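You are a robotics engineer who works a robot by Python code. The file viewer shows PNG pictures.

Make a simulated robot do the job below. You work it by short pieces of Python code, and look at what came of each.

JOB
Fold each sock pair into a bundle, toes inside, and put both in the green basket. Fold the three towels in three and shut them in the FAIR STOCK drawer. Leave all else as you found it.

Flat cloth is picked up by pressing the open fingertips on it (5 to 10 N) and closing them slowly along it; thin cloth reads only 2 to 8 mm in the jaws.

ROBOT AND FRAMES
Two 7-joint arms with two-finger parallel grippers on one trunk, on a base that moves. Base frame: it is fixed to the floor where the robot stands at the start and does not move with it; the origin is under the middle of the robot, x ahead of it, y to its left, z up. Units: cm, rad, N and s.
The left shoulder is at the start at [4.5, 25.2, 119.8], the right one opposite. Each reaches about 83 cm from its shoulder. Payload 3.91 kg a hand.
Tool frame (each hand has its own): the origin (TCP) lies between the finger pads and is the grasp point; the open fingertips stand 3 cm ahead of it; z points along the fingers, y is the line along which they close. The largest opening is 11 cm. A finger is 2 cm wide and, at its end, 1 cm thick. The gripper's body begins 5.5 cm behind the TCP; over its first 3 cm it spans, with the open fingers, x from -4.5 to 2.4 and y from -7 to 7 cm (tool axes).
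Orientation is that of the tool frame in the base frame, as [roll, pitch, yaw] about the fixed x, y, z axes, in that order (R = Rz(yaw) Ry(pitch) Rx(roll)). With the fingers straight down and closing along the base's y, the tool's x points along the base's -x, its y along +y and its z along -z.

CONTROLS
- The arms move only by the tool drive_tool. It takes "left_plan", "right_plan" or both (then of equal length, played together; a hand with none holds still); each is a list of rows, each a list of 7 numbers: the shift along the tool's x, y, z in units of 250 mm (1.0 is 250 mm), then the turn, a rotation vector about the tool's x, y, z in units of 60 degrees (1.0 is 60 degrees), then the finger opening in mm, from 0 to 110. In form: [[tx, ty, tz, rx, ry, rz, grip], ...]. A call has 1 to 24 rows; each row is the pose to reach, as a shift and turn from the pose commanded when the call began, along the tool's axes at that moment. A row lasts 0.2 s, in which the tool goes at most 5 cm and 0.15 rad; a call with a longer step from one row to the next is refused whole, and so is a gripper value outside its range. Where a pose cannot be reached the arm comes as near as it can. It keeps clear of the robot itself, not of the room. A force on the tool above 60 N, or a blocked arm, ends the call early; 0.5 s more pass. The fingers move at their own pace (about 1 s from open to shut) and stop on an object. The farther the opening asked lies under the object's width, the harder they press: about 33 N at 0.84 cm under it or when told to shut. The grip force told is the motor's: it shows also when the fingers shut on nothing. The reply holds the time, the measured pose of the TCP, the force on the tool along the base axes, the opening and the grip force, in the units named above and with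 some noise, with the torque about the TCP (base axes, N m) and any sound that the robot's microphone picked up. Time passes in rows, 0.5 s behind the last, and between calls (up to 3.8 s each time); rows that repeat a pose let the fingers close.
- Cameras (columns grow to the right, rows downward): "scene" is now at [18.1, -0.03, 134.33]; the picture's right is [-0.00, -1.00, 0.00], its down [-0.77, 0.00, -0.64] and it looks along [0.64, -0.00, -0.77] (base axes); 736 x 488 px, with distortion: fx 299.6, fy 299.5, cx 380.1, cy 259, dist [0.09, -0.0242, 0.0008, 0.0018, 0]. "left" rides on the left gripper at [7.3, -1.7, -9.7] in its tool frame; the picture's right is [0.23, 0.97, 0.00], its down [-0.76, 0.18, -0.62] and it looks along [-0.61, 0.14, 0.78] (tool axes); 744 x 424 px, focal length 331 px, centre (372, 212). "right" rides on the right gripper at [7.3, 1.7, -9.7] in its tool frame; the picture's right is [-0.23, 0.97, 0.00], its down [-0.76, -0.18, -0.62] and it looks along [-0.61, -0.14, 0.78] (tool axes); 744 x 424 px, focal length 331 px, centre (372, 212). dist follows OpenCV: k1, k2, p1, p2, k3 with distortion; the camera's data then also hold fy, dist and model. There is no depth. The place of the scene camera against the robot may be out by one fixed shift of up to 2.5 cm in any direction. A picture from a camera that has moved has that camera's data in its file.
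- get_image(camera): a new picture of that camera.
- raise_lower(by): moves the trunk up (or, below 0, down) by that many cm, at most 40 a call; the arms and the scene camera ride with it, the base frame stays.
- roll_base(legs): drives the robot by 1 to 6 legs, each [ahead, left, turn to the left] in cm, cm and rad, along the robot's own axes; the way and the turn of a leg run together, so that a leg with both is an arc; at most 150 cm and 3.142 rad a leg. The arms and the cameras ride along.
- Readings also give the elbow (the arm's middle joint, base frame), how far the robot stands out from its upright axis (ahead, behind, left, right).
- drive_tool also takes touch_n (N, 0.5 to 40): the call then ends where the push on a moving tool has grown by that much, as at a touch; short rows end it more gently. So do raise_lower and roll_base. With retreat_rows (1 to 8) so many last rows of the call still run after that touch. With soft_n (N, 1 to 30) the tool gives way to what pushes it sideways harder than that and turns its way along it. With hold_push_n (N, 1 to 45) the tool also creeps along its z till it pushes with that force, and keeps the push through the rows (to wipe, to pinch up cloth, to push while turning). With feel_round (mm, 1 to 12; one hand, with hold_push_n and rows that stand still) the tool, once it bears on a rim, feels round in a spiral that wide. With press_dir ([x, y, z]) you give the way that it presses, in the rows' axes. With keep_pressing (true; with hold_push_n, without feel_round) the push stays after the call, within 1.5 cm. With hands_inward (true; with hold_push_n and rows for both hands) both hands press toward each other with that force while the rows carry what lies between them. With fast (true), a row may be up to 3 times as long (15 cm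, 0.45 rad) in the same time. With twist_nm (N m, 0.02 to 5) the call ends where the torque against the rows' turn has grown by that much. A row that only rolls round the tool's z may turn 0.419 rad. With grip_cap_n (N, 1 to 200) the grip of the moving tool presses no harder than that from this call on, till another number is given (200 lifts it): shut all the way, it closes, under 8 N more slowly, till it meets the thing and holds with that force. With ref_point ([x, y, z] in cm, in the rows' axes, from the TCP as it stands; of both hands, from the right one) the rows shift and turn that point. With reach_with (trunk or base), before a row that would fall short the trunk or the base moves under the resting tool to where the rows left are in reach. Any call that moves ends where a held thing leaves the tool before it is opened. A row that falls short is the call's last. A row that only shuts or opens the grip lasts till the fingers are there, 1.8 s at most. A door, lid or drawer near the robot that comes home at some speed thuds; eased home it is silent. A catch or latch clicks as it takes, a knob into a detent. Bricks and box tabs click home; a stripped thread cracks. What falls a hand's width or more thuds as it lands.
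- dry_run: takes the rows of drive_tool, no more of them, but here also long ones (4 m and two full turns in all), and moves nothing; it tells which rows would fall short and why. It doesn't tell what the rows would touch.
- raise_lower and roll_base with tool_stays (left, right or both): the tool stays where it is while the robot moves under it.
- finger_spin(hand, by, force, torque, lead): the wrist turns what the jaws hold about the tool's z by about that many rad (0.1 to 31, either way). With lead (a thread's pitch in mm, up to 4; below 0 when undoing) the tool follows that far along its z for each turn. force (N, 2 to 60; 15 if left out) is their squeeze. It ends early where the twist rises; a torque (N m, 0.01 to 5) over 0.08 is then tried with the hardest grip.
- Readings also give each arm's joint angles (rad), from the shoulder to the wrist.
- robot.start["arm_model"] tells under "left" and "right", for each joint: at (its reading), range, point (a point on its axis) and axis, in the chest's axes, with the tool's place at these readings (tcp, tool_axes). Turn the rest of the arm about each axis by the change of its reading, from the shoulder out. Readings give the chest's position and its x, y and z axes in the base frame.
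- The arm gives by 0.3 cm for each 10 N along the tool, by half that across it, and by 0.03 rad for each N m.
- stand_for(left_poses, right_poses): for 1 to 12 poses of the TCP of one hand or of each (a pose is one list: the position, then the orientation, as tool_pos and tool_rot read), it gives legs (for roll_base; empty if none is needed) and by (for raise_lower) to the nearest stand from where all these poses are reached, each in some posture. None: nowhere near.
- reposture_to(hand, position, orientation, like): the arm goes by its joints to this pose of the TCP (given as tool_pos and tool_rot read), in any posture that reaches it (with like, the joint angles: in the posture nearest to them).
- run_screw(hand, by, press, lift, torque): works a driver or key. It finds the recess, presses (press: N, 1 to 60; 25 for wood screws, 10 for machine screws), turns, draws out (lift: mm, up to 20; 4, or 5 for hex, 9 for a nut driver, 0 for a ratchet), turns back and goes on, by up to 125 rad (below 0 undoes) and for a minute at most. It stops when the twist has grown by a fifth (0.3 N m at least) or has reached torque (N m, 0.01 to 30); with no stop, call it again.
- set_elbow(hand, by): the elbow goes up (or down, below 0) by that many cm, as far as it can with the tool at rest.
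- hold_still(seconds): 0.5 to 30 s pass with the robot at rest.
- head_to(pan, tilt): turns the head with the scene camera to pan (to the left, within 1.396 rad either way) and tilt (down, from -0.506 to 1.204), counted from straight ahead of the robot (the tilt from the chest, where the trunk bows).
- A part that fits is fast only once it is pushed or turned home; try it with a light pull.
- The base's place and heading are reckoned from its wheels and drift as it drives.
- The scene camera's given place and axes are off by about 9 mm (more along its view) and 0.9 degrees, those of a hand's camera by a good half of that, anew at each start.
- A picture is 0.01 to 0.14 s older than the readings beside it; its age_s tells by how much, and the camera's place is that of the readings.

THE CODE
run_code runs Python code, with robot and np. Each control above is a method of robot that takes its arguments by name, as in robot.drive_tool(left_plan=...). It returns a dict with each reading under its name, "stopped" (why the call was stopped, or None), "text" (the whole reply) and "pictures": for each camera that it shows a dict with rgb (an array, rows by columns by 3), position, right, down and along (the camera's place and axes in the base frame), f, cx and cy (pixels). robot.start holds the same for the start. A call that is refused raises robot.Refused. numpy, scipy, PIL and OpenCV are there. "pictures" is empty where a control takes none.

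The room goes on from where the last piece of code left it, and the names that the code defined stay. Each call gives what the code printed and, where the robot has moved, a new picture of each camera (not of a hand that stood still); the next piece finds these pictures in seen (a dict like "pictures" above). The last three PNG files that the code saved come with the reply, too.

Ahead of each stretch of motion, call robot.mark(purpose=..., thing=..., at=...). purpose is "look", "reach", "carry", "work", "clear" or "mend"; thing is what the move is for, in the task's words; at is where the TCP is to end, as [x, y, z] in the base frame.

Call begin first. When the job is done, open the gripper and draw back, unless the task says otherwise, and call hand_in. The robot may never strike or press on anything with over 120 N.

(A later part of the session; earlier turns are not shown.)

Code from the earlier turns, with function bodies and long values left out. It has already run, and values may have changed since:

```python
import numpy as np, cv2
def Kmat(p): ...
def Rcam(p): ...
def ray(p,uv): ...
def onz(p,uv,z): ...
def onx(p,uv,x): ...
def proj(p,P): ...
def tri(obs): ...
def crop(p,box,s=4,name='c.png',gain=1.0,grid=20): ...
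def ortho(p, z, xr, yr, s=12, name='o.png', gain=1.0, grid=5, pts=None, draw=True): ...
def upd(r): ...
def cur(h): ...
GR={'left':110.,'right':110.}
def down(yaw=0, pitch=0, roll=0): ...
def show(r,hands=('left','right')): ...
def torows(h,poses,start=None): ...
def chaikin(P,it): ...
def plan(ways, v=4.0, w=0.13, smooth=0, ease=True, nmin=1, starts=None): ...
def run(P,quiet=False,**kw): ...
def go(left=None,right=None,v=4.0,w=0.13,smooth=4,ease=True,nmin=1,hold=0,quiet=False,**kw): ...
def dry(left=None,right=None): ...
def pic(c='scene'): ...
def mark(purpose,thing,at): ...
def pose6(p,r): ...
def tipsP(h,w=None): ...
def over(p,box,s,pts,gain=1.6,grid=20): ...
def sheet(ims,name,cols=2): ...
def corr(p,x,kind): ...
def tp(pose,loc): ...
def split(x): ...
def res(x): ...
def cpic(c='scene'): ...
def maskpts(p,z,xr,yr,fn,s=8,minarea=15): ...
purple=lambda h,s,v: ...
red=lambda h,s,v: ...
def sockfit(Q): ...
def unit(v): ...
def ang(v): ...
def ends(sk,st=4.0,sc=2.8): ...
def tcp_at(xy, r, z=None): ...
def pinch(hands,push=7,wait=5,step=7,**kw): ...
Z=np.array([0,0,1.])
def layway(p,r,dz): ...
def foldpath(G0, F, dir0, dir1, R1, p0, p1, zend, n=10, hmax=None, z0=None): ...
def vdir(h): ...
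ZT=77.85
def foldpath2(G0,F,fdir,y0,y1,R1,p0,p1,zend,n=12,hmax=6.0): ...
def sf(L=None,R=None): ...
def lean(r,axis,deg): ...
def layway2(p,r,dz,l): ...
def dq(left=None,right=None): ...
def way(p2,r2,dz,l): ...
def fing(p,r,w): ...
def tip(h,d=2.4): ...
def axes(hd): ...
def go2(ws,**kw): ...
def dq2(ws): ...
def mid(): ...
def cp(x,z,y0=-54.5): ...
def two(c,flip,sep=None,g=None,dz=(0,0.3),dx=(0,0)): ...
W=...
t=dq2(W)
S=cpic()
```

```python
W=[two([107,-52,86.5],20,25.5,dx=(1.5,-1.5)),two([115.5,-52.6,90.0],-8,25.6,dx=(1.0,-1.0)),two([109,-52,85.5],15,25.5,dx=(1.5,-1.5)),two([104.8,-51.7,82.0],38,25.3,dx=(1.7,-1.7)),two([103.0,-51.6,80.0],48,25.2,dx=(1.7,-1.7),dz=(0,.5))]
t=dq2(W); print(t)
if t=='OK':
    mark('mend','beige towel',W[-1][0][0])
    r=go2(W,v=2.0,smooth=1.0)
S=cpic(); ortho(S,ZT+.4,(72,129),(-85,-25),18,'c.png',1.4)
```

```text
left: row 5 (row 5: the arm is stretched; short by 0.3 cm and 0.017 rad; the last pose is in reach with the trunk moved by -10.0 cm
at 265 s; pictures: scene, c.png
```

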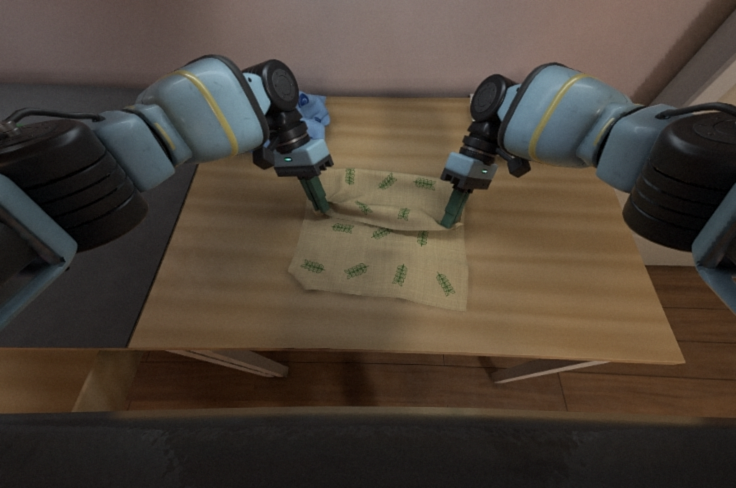

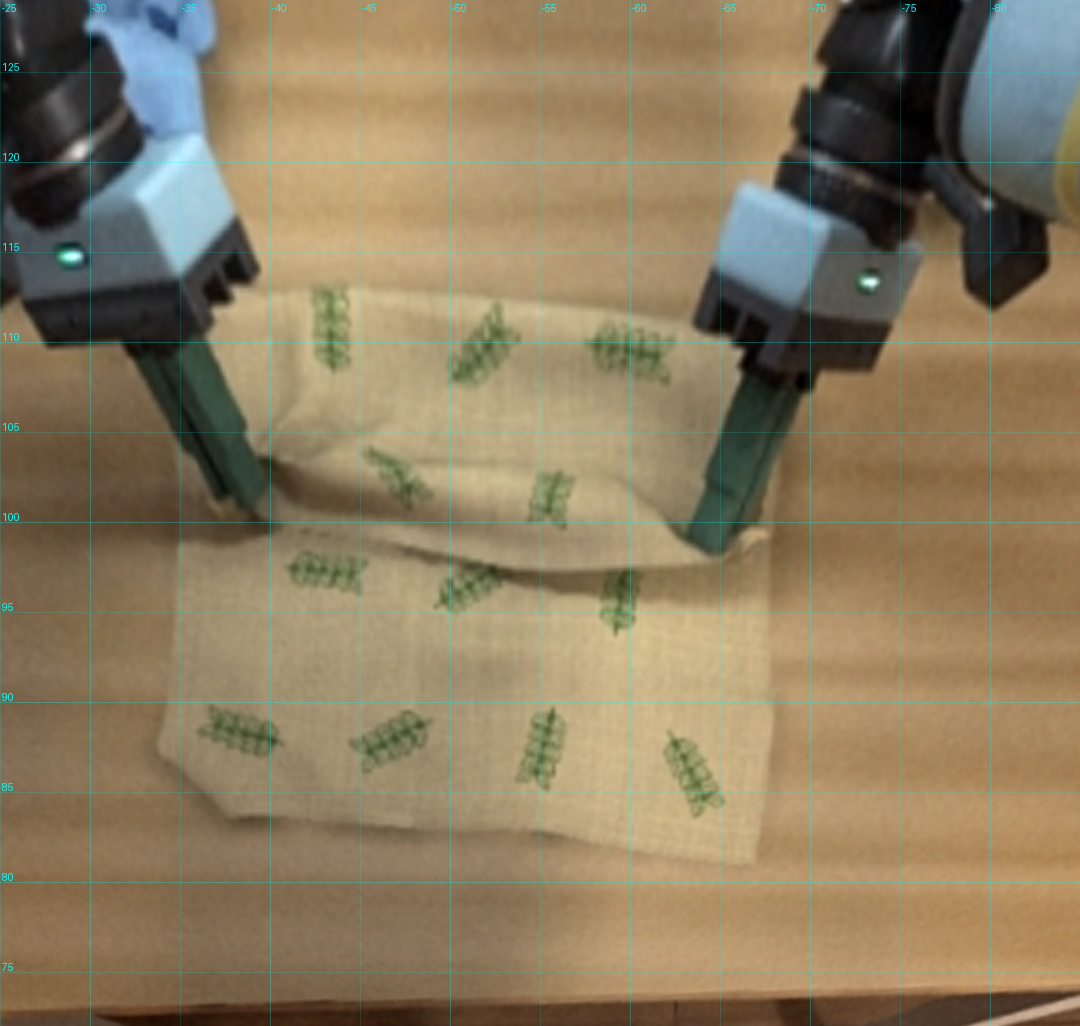

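```python
W[3]=two([104.8,-51.7,82.0],34,25.3,dx=(1.7,-1.7)); W[4]=two([103.0,-51.6,80.0],43,25.0,dx=(1.7,-1.7),dz=(0,.5))
t=dq2(W); print(t)
if t=='OK':
    mark('mend','beige towel',W[-1][0][0])
    r=go2(W,v=2.0,smooth=1.0)
S=cpic(); ortho(S,ZT+.4,(72,129),(-85,-25),18,'c.png',1.4)
```

```text
OK
t 268.9 stopped: None base [47.91, -51.71, 0.034] chest [50.38, -51.65, 120.77]
  left [104.96, -38.25, 82.19] z [-0.29 -0.3  -0.91] y [ 0.39  0.83 -0.4 ] F [-0.1, 0.0, 0.1] w 0.28 g 32.8 elb [82.4, -23.31, 108.39]
  right [102.91, -64.78, 82.49] z [-0.48  0.27 -0.84] y [-0.58  0.62  0.53] F [0.3, -0.4, -0.1] w 0.2 g 32.2 elb [84.8, -79.71, 109.51]
  | left joints allow a turn about the tool's z of: [2.793, -3.142] | right joints allow a turn about the tool's z of: [3.491, -2.618]
at 269 s; pictures: scene, right, left, c.png
```

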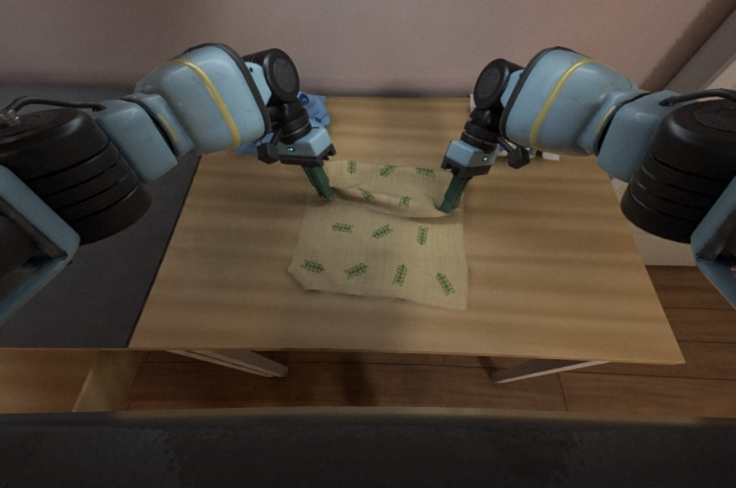

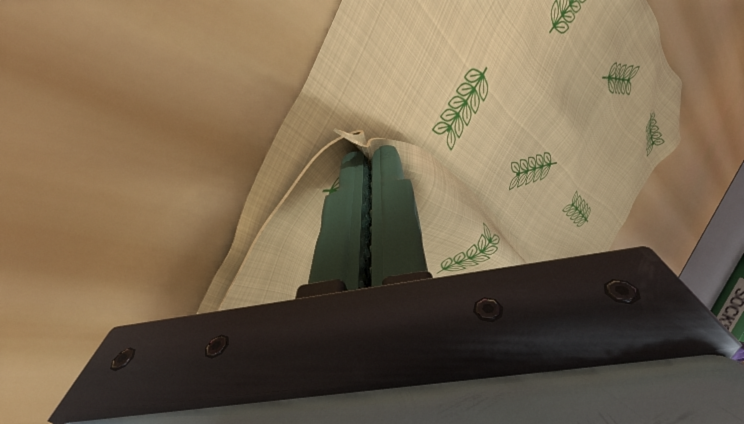

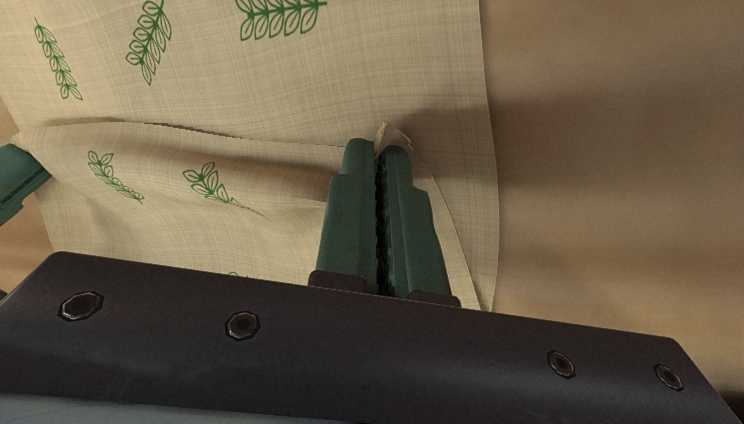

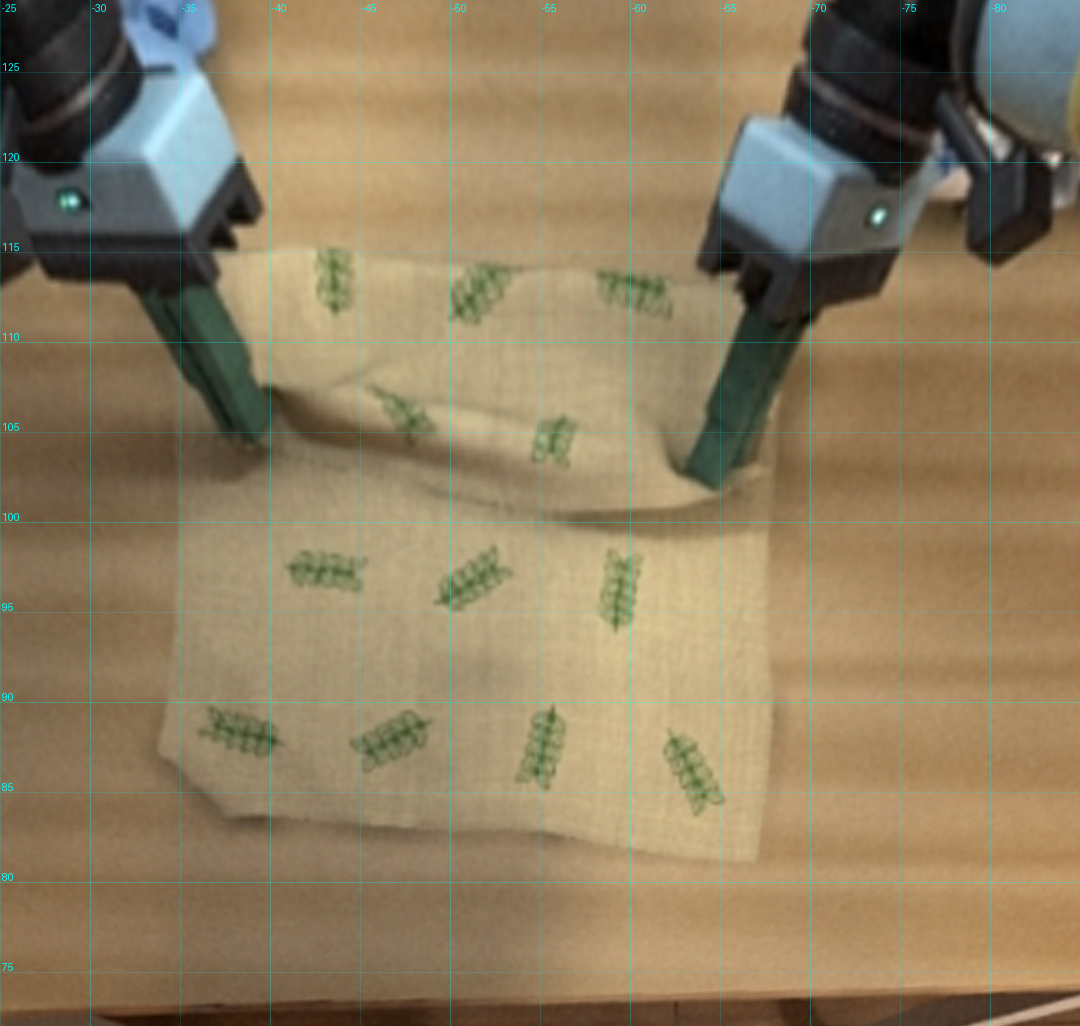

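```python
pl,ql=cur('left'); pr,qr=cur('right')
mark('clear','beige towel',[84,-36,90])
r=go(left=[(pl+Z*0.5,None,28)],right=[(pr+Z*0.6,None,28)],nmin=2,quiet=True)
rl,rr=down(-95,8),down(85,8)
r=go(left=[(pl+[0,1,6],None,36),([78.5,-35.5,88],rl,42)],right=[(pr+[0,-1,6],None,36),([75.5,-66.5,88],rr,42)],v=4,smooth=4)
mark('reach','beige towel',[86,-36,88])
r=upd(robot.roll_base(legs=[[8,0,0]])); show(r)
S=cpic(); ortho(S,ZT+.4,(72,129),(-85,-25),18,'c.png',1.4)
```

```text
t 272.8 stopped: None base [47.92, -51.72, 0.034] chest [50.41, -51.67, 120.75]
  left [78.47, -35.45, 87.93] z [-0.01 -0.14 -0.99] y [ 1.   -0.09  0.  ] F [-0.1, -0.1, 0.0] w 4.17 g 0.0 elb [73.09, -2.67, 111.19]
  right [75.46, -66.51, 88.02] z [ 0.01  0.14 -0.99] y [-1.    0.09 -0.  ] F [0.3, -0.1, 0.0] w 4.2 g 0.1 elb [78.0, -98.71, 115.2]
  | left joints allow a turn about the tool's z of: [3.142, -3.316] | right joints allow a turn about the tool's z of: [2.967, -3.665]
t 274.4 stopped: None base [55.55, -51.75, 0.039] chest [57.97, -51.36, 120.76]
  left [86.1, -35.19, 88.02] z [-0.01 -0.14 -0.99] y [ 1.   -0.09  0.  ] F [0.0, 0.0, 0.0] w 4.17 g 0.0 elb [80.8, -2.39, 111.29]
  right [83.06, -66.22, 88.01] z [ 0.01  0.14 -0.99] y [-1.    0.09 -0.  ] F [0.0, 0.2, 0.3] w 4.2 g 0.1 elb [85.59, -98.41, 115.22]
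at 274 s; pictures: scene, right, left, c.png
```

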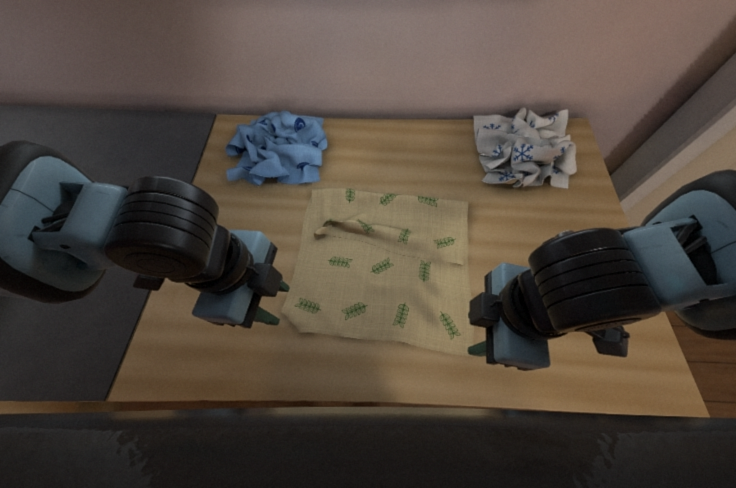

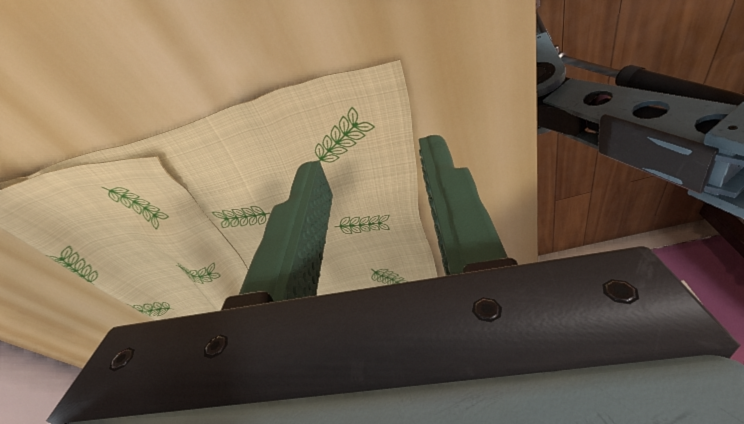

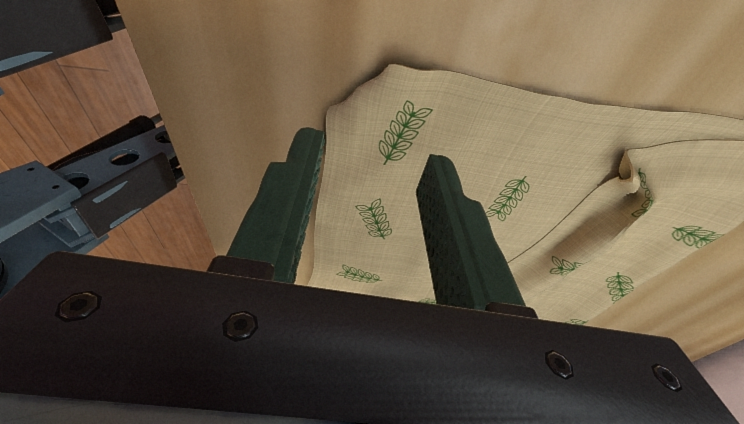

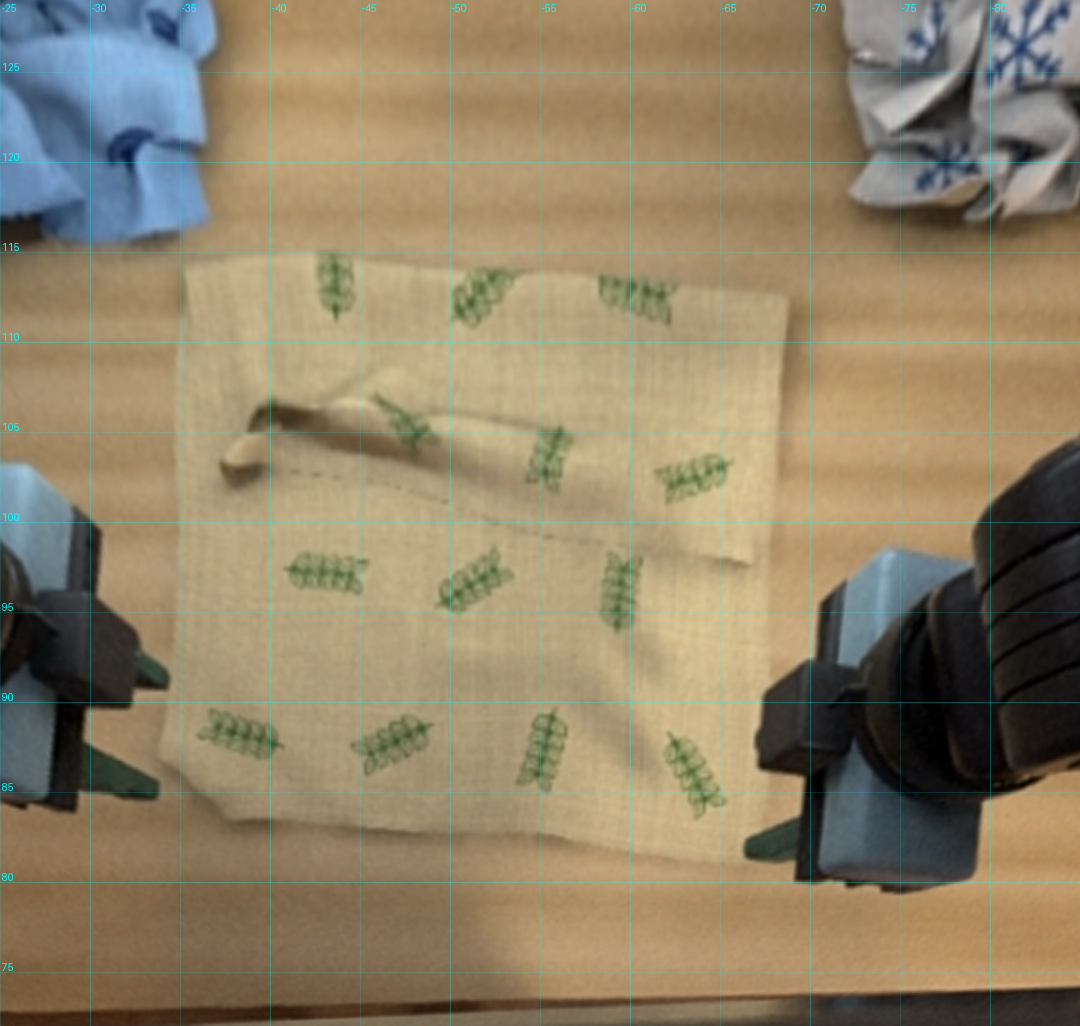

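```python
Lq=cpic('left'); crop(Lq,(520,110,744,300),6,'c.png',1.6); crop(S,(300,195,400,255),12,'c2.png',1.4,10)
```

```text
at 274 s; pictures: c.png, c2.png
```

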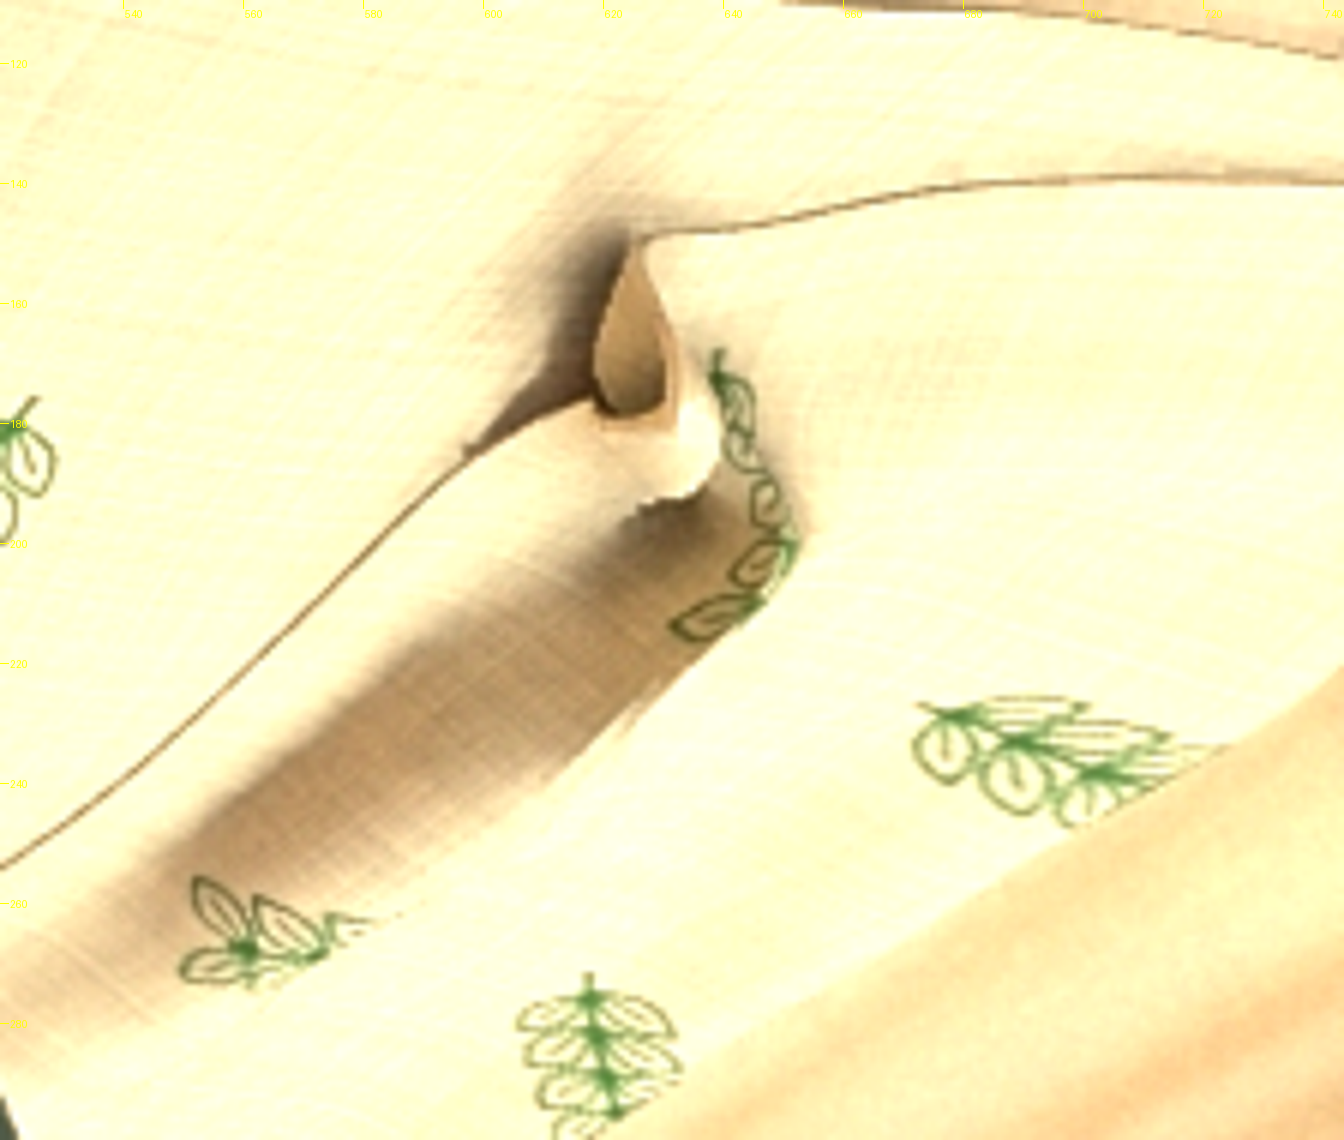

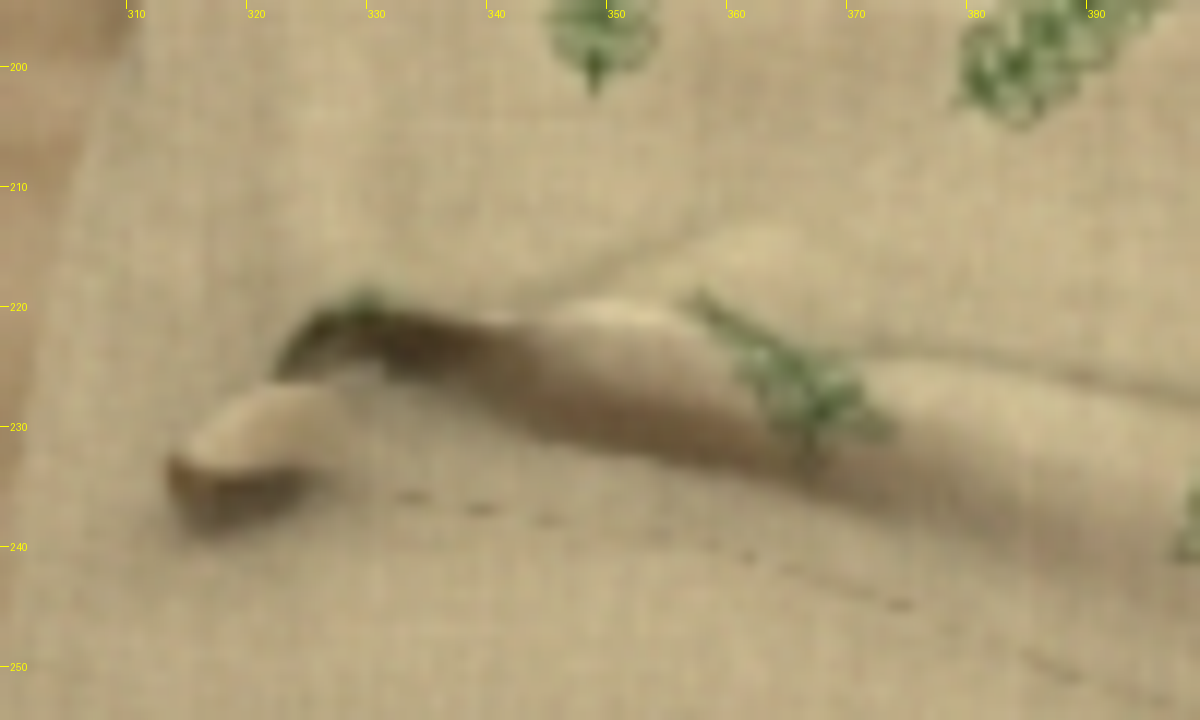

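```python
b=tri([(Lq,[622,176]),(S,[320,231.5])]); b2=tri([(Lq,[626,149]),(S,[313.5,233])]); print(b,b2)
B=(b[0]+b2[0])/2
rq=down(-75,5); pb=tcp_at(B[:2],rq,ZT+0.5)
mark('mend','beige towel',pb)
r=go(left=[(pb+Z*4+[-2,0,0],rq,34),(pb,rq,32)],v=3,smooth=2,quiet=True)
r=go(left=[(None,None,0)],hold=1,grip_cap_n=10)
Lq=cpic('left'); crop(Lq,(220,40,560,280),4,'c.png',1.3)
```

```text
(array([102.96, -38.81,  78.99]), [0.2756310281169694, 0.2756310281169416]) (array([102.91, -37.38,  78.04]), [0.45221331725473857, 0.45221331725474817])
t 278.6 stopped: None base [55.58, -51.75, 0.039] chest [58.01, -51.35, 120.78]
  left [102.89, -37.83, 81.44] z [ 0.02 -0.09 -1.  ] y [0.97 0.26 0.  ] F [0.1, 0.0, -0.1] w 1.04 g 11.7 elb [86.3, -11.1, 108.2]
  | left joints allow a turn about the tool's z of: [2.793, -4.189]
at 279 s; pictures: scene, left, c.png
```

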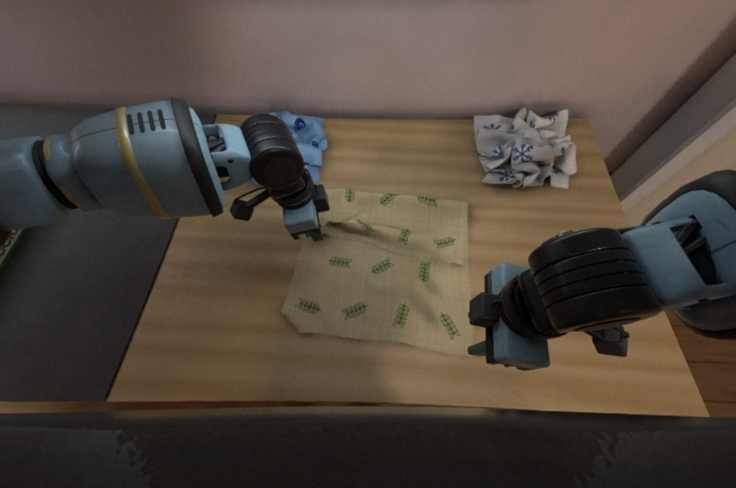

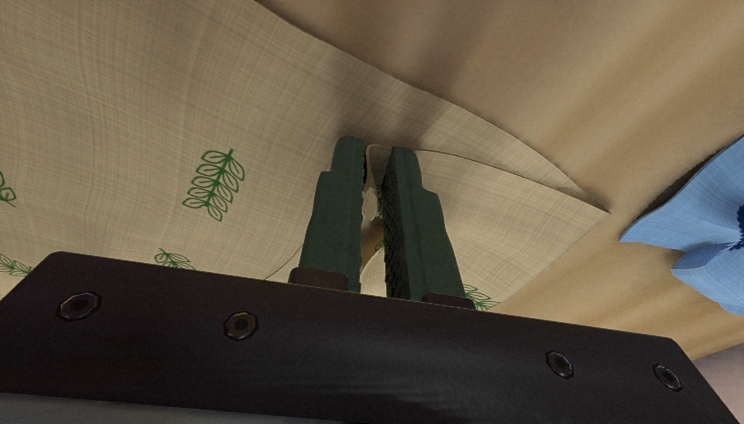

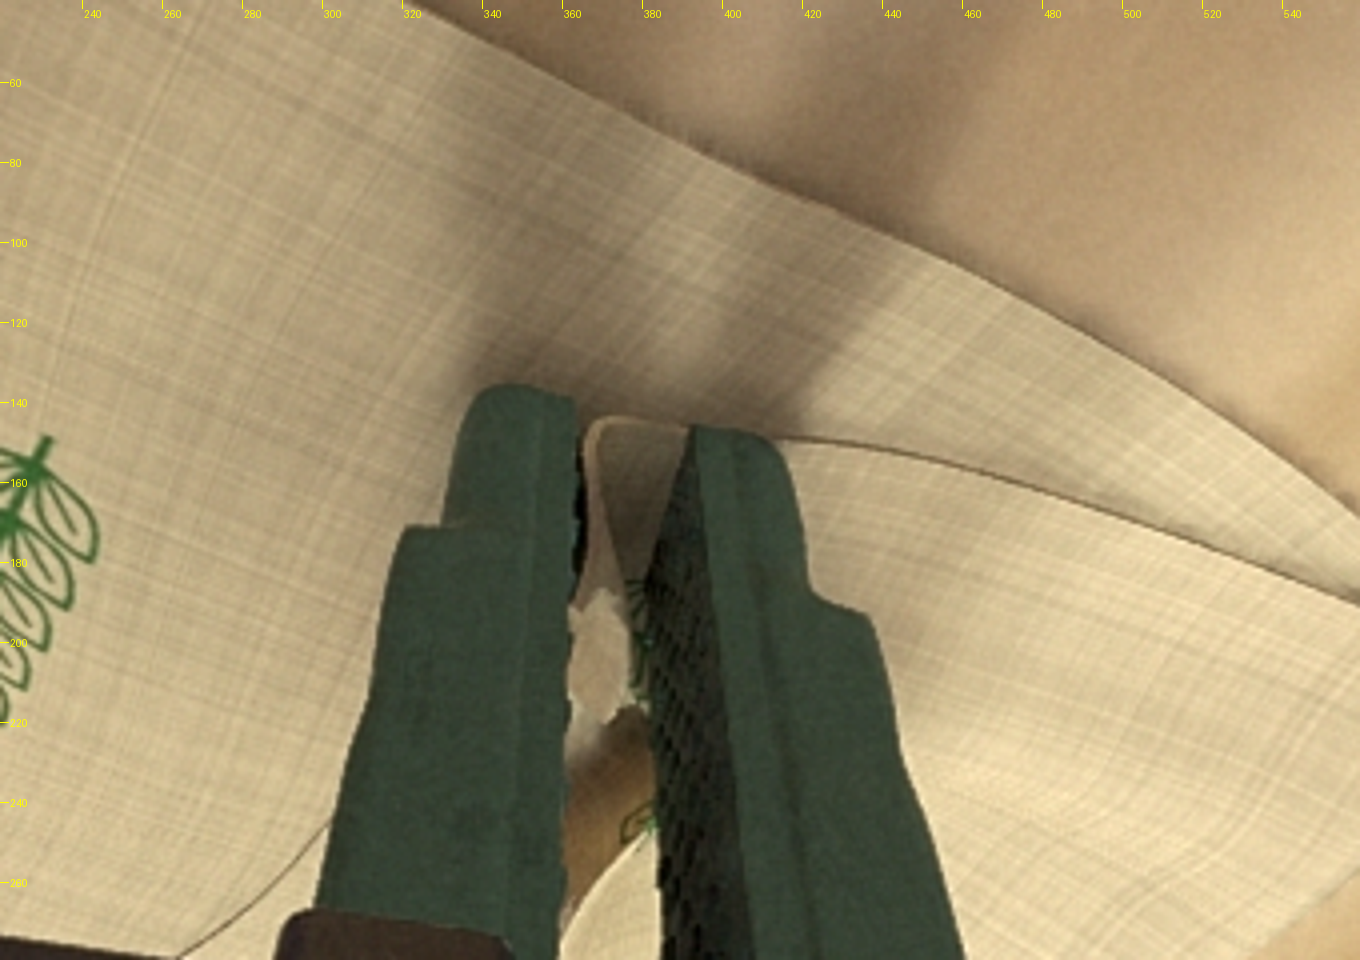

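```python
p,q=cur('left')
r=go(left=[(p+[-0.3,2.2,3.0],None,0)],v=1.2)
L3=cpic('left'); S3=cpic()
r=go(left=[(None,None,34)],nmin=2,grip_cap_n=200,quiet=True)
Lq=cpic('left'); S=cpic()
sheet([crop(L3,(220,40,560,280),2.5,'tmp.bmp',1.2),crop(Lq,(220,40,560,280),2.5,'tmp.bmp',1.2),crop(S3,(280,190,380,260),8.5,'tmp.bmp',1.4),crop(S,(280,190,380,260),8.5,'tmp.bmp',1.4)],'c.png')
```

```text
t 279.9 stopped: None base [55.58, -51.75, 0.039] chest [58.0, -51.34, 120.78]
  left [102.56, -35.62, 84.39] z [ 0.02 -0.09 -1.  ] y [ 0.97  0.26 -0.  ] F [0.1, -0.2, 0.0] w 1.04 g 11.4 elb [85.5, -8.8, 109.81]
  | left joints allow a turn about the tool's z of: [2.793, -3.316]
at 281 s; pictures: scene, left, c.png
```

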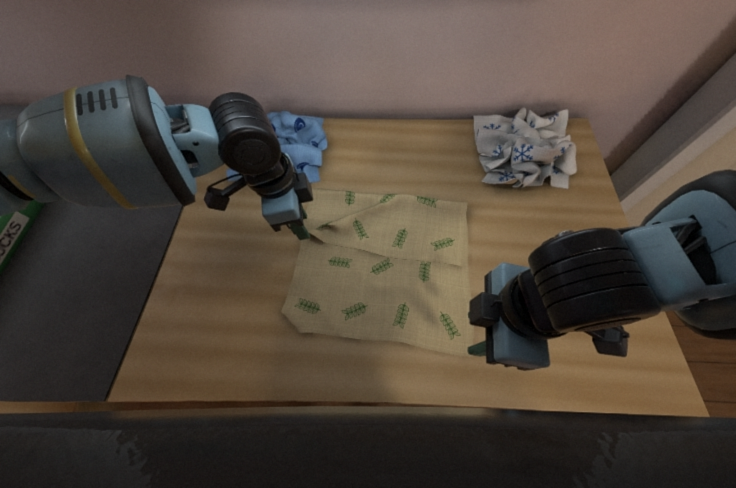

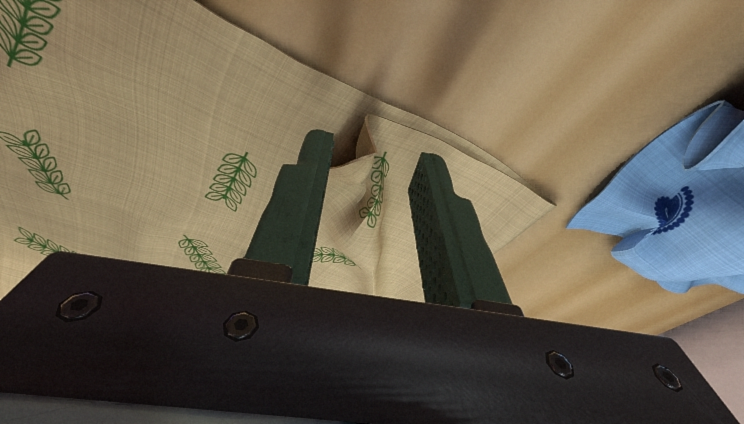

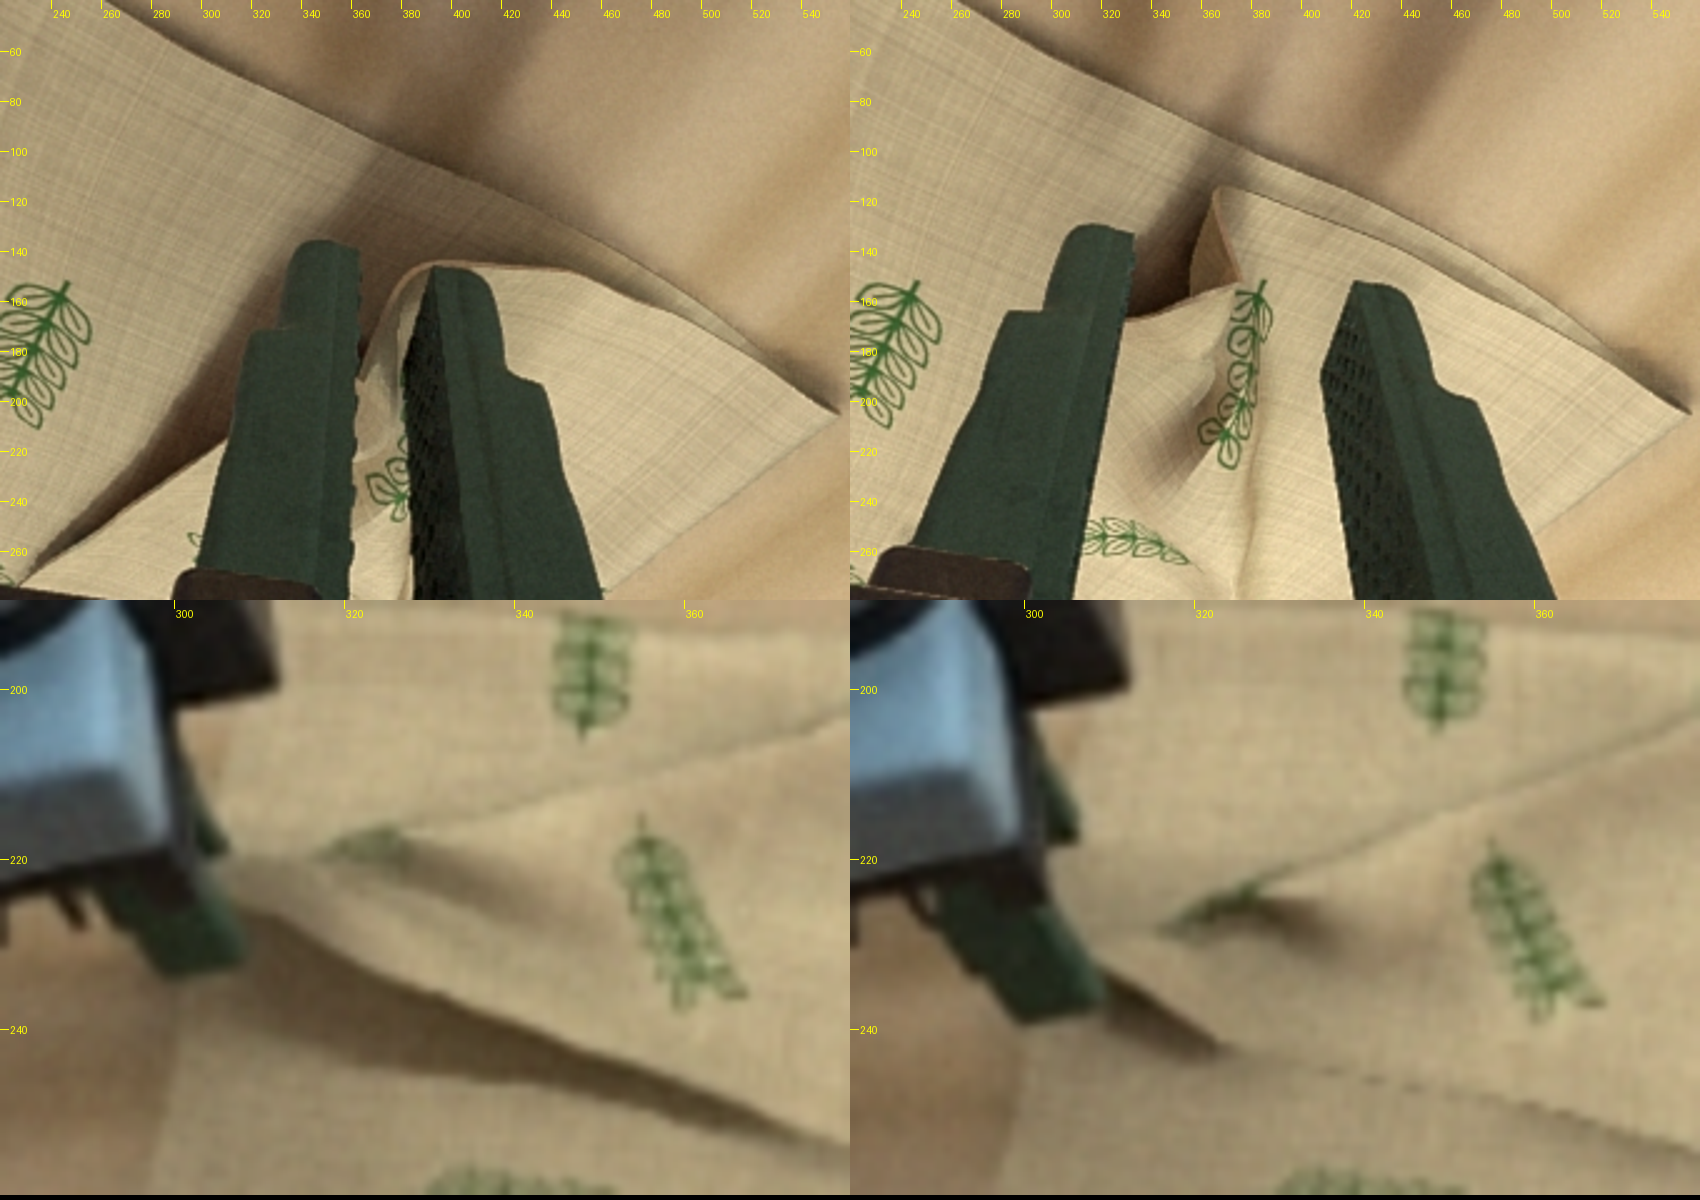

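```python
def pinch2(hands,shift,push=7,wait=3,step=5,**kw):
    # close while moving by shift[h] (vector for the whole closing), so that one finger stands still
    n=max(int(np.ceil((GR[h]-14)/step)) for h in hands); P={}
    for h in hands:
        p,r=cur(h); g0=GR[h]; gs=list(np.linspace(g0,14,n+1)[1:])+[0.,0.]
        P[h]=[(p,r,g0)]*wait+[(p+np.array(shift[h])*(1-g/g0),r,float(g)) for g in gs]
    return run(P,hold_push_n=push,**kw)
Rq=cpic('right'); print('R corner',onz(Rq,[401,61],ZT+.2),onz(Rq,[415,160],ZT+.2))
th=-4.5; tf,tl=axes(th)
EL=np.array([83.6,-39.4]); ER=np.array([81.3,-63.8])
rl,rr=down(-90+th,3),down(90+th,3)
pl=tcp_at(EL+tf[:2]*3.2,rl); pr=tcp_at(ER+tf[:2]*3.2,rr)
mark('reach','beige towel',pl)
p,q=cur('left')
r=go(left=[(p+[-2,0,3],None,40),(pl+Z*4,rl,44),(pl+Z*0.6,rl,44)],right=[(None,None,44),(pr+Z*4,rr,44),(pr+Z*0.9,rr,44)],v=3,smooth=2)
Lq,Rq=cpic('left'),cpic('right')
sheet([crop(Lq,(220,40,560,280),2.5,'tmp.bmp',1.2),crop(Rq,(220,40,560,280),2.5,'tmp.bmp',1.2)],'c.png')
```

```text
R corner [ 80.98 -66.88  78.05] [ 81.8  -60.01  78.05]
t 283.2 stopped: None base [55.58, -51.75, 0.039] chest [58.01, -51.35, 120.77]
  left [86.78, -39.47, 81.49] z [-0.   -0.05 -1.  ] y [ 1.   -0.08  0.  ] F [0.2, 0.0, 0.2] w 4.34 g 0.1 elb [84.19, -8.51, 107.09]
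  right [84.45, -64.22, 81.74] z [ 0.01  0.05 -1.  ] y [-1.    0.08 -0.  ] F [0.2, 0.2, 0.2] w 4.51 g 0.0 elb [88.1, -93.88, 111.5]
  | left joints allow a turn about the tool's z of: [3.316, -3.665] | right joints allow a turn about the tool's z of: [3.491, -3.665]
at 283 s; pictures: scene, right, left, c.png
```

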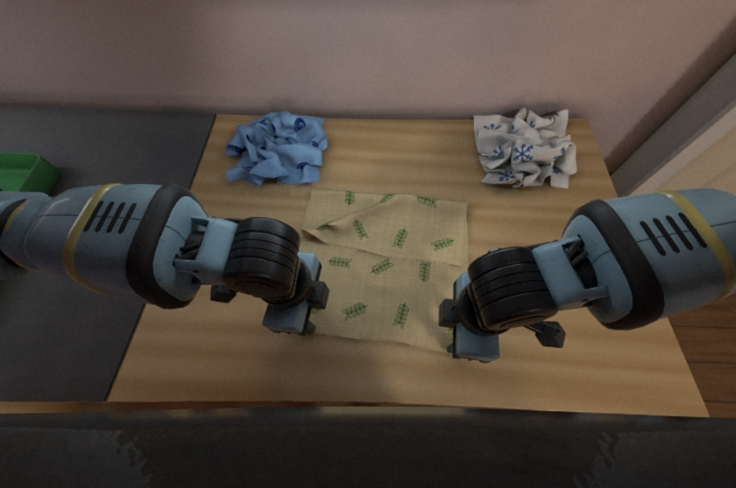

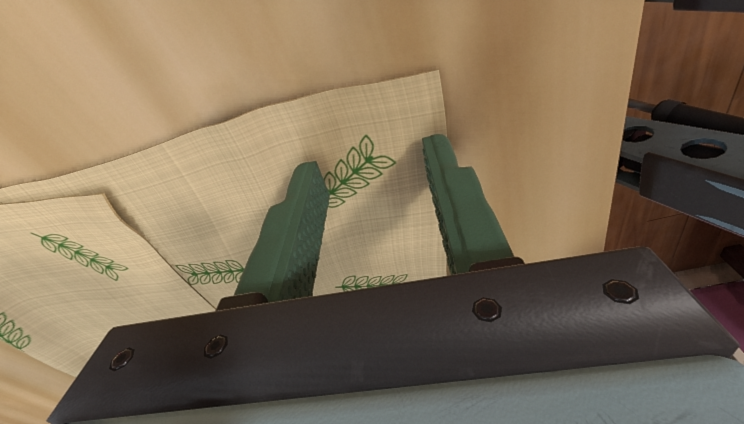

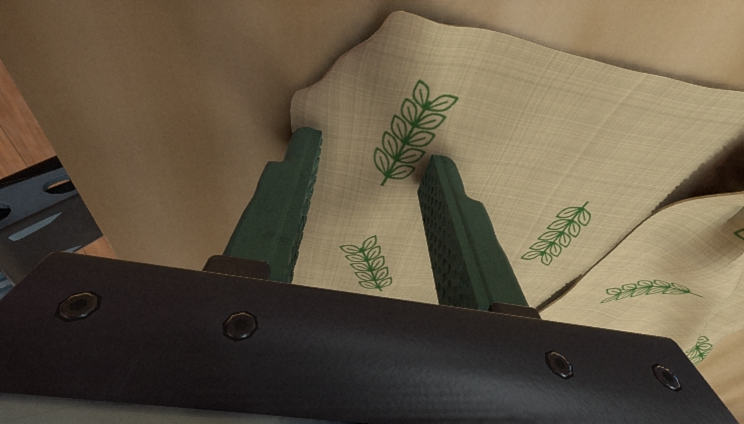

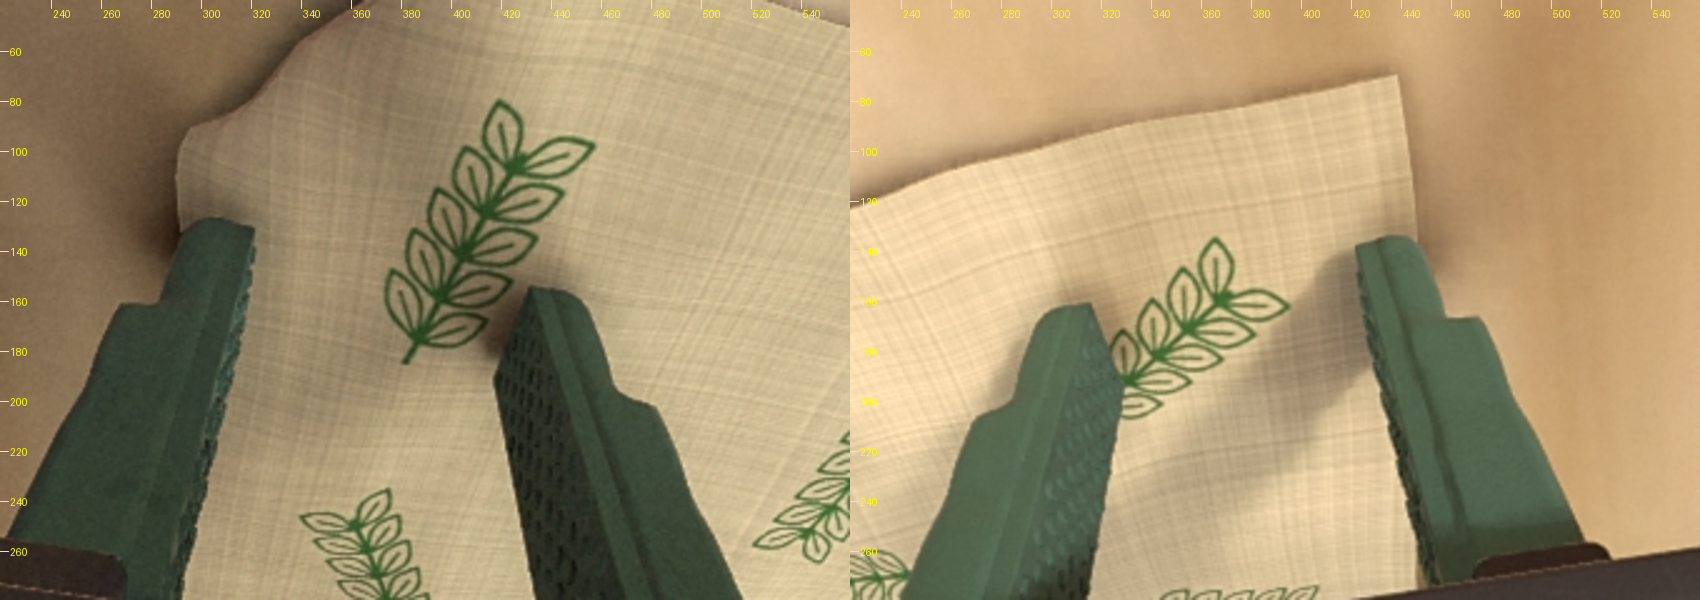

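```python
r=pinch2(['left','right'],{'left':tf*2.2,'right':tf*2.2},push=7,wait=3,step=4.5,grip_cap_n=12)
Lq,Rq=cpic('left'),cpic('right')
sheet([crop(Lq,(220,40,560,280),2.5,'tmp.bmp',1.2),crop(Rq,(220,40,560,280),2.5,'tmp.bmp',1.2)],'c.png')
```

```text
t 286.7 stopped: None base [55.58, -51.74, 0.039] chest [57.95, -51.35, 120.75]
  left [88.89, -39.76, 80.99] z [-0.01 -0.04 -1.  ] y [ 1.   -0.08 -0.01] F [-1.9, -0.4, 8.1] w 0.22 g 29.6 elb [84.6, -9.2, 107.11]
  right [86.56, -64.3, 81.3] z [ 0.01  0.05 -1.  ] y [-1.    0.07 -0.  ] F [-1.1, 0.1, 5.2] w 0.22 g 28.6 elb [88.12, -93.88, 111.71]
  | left joints allow a turn about the tool's z of: [3.142, -3.84] | right joints allow a turn about the tool's z of: [3.665, -3.491]
at 287 s; pictures: scene, right, left, c.png
```

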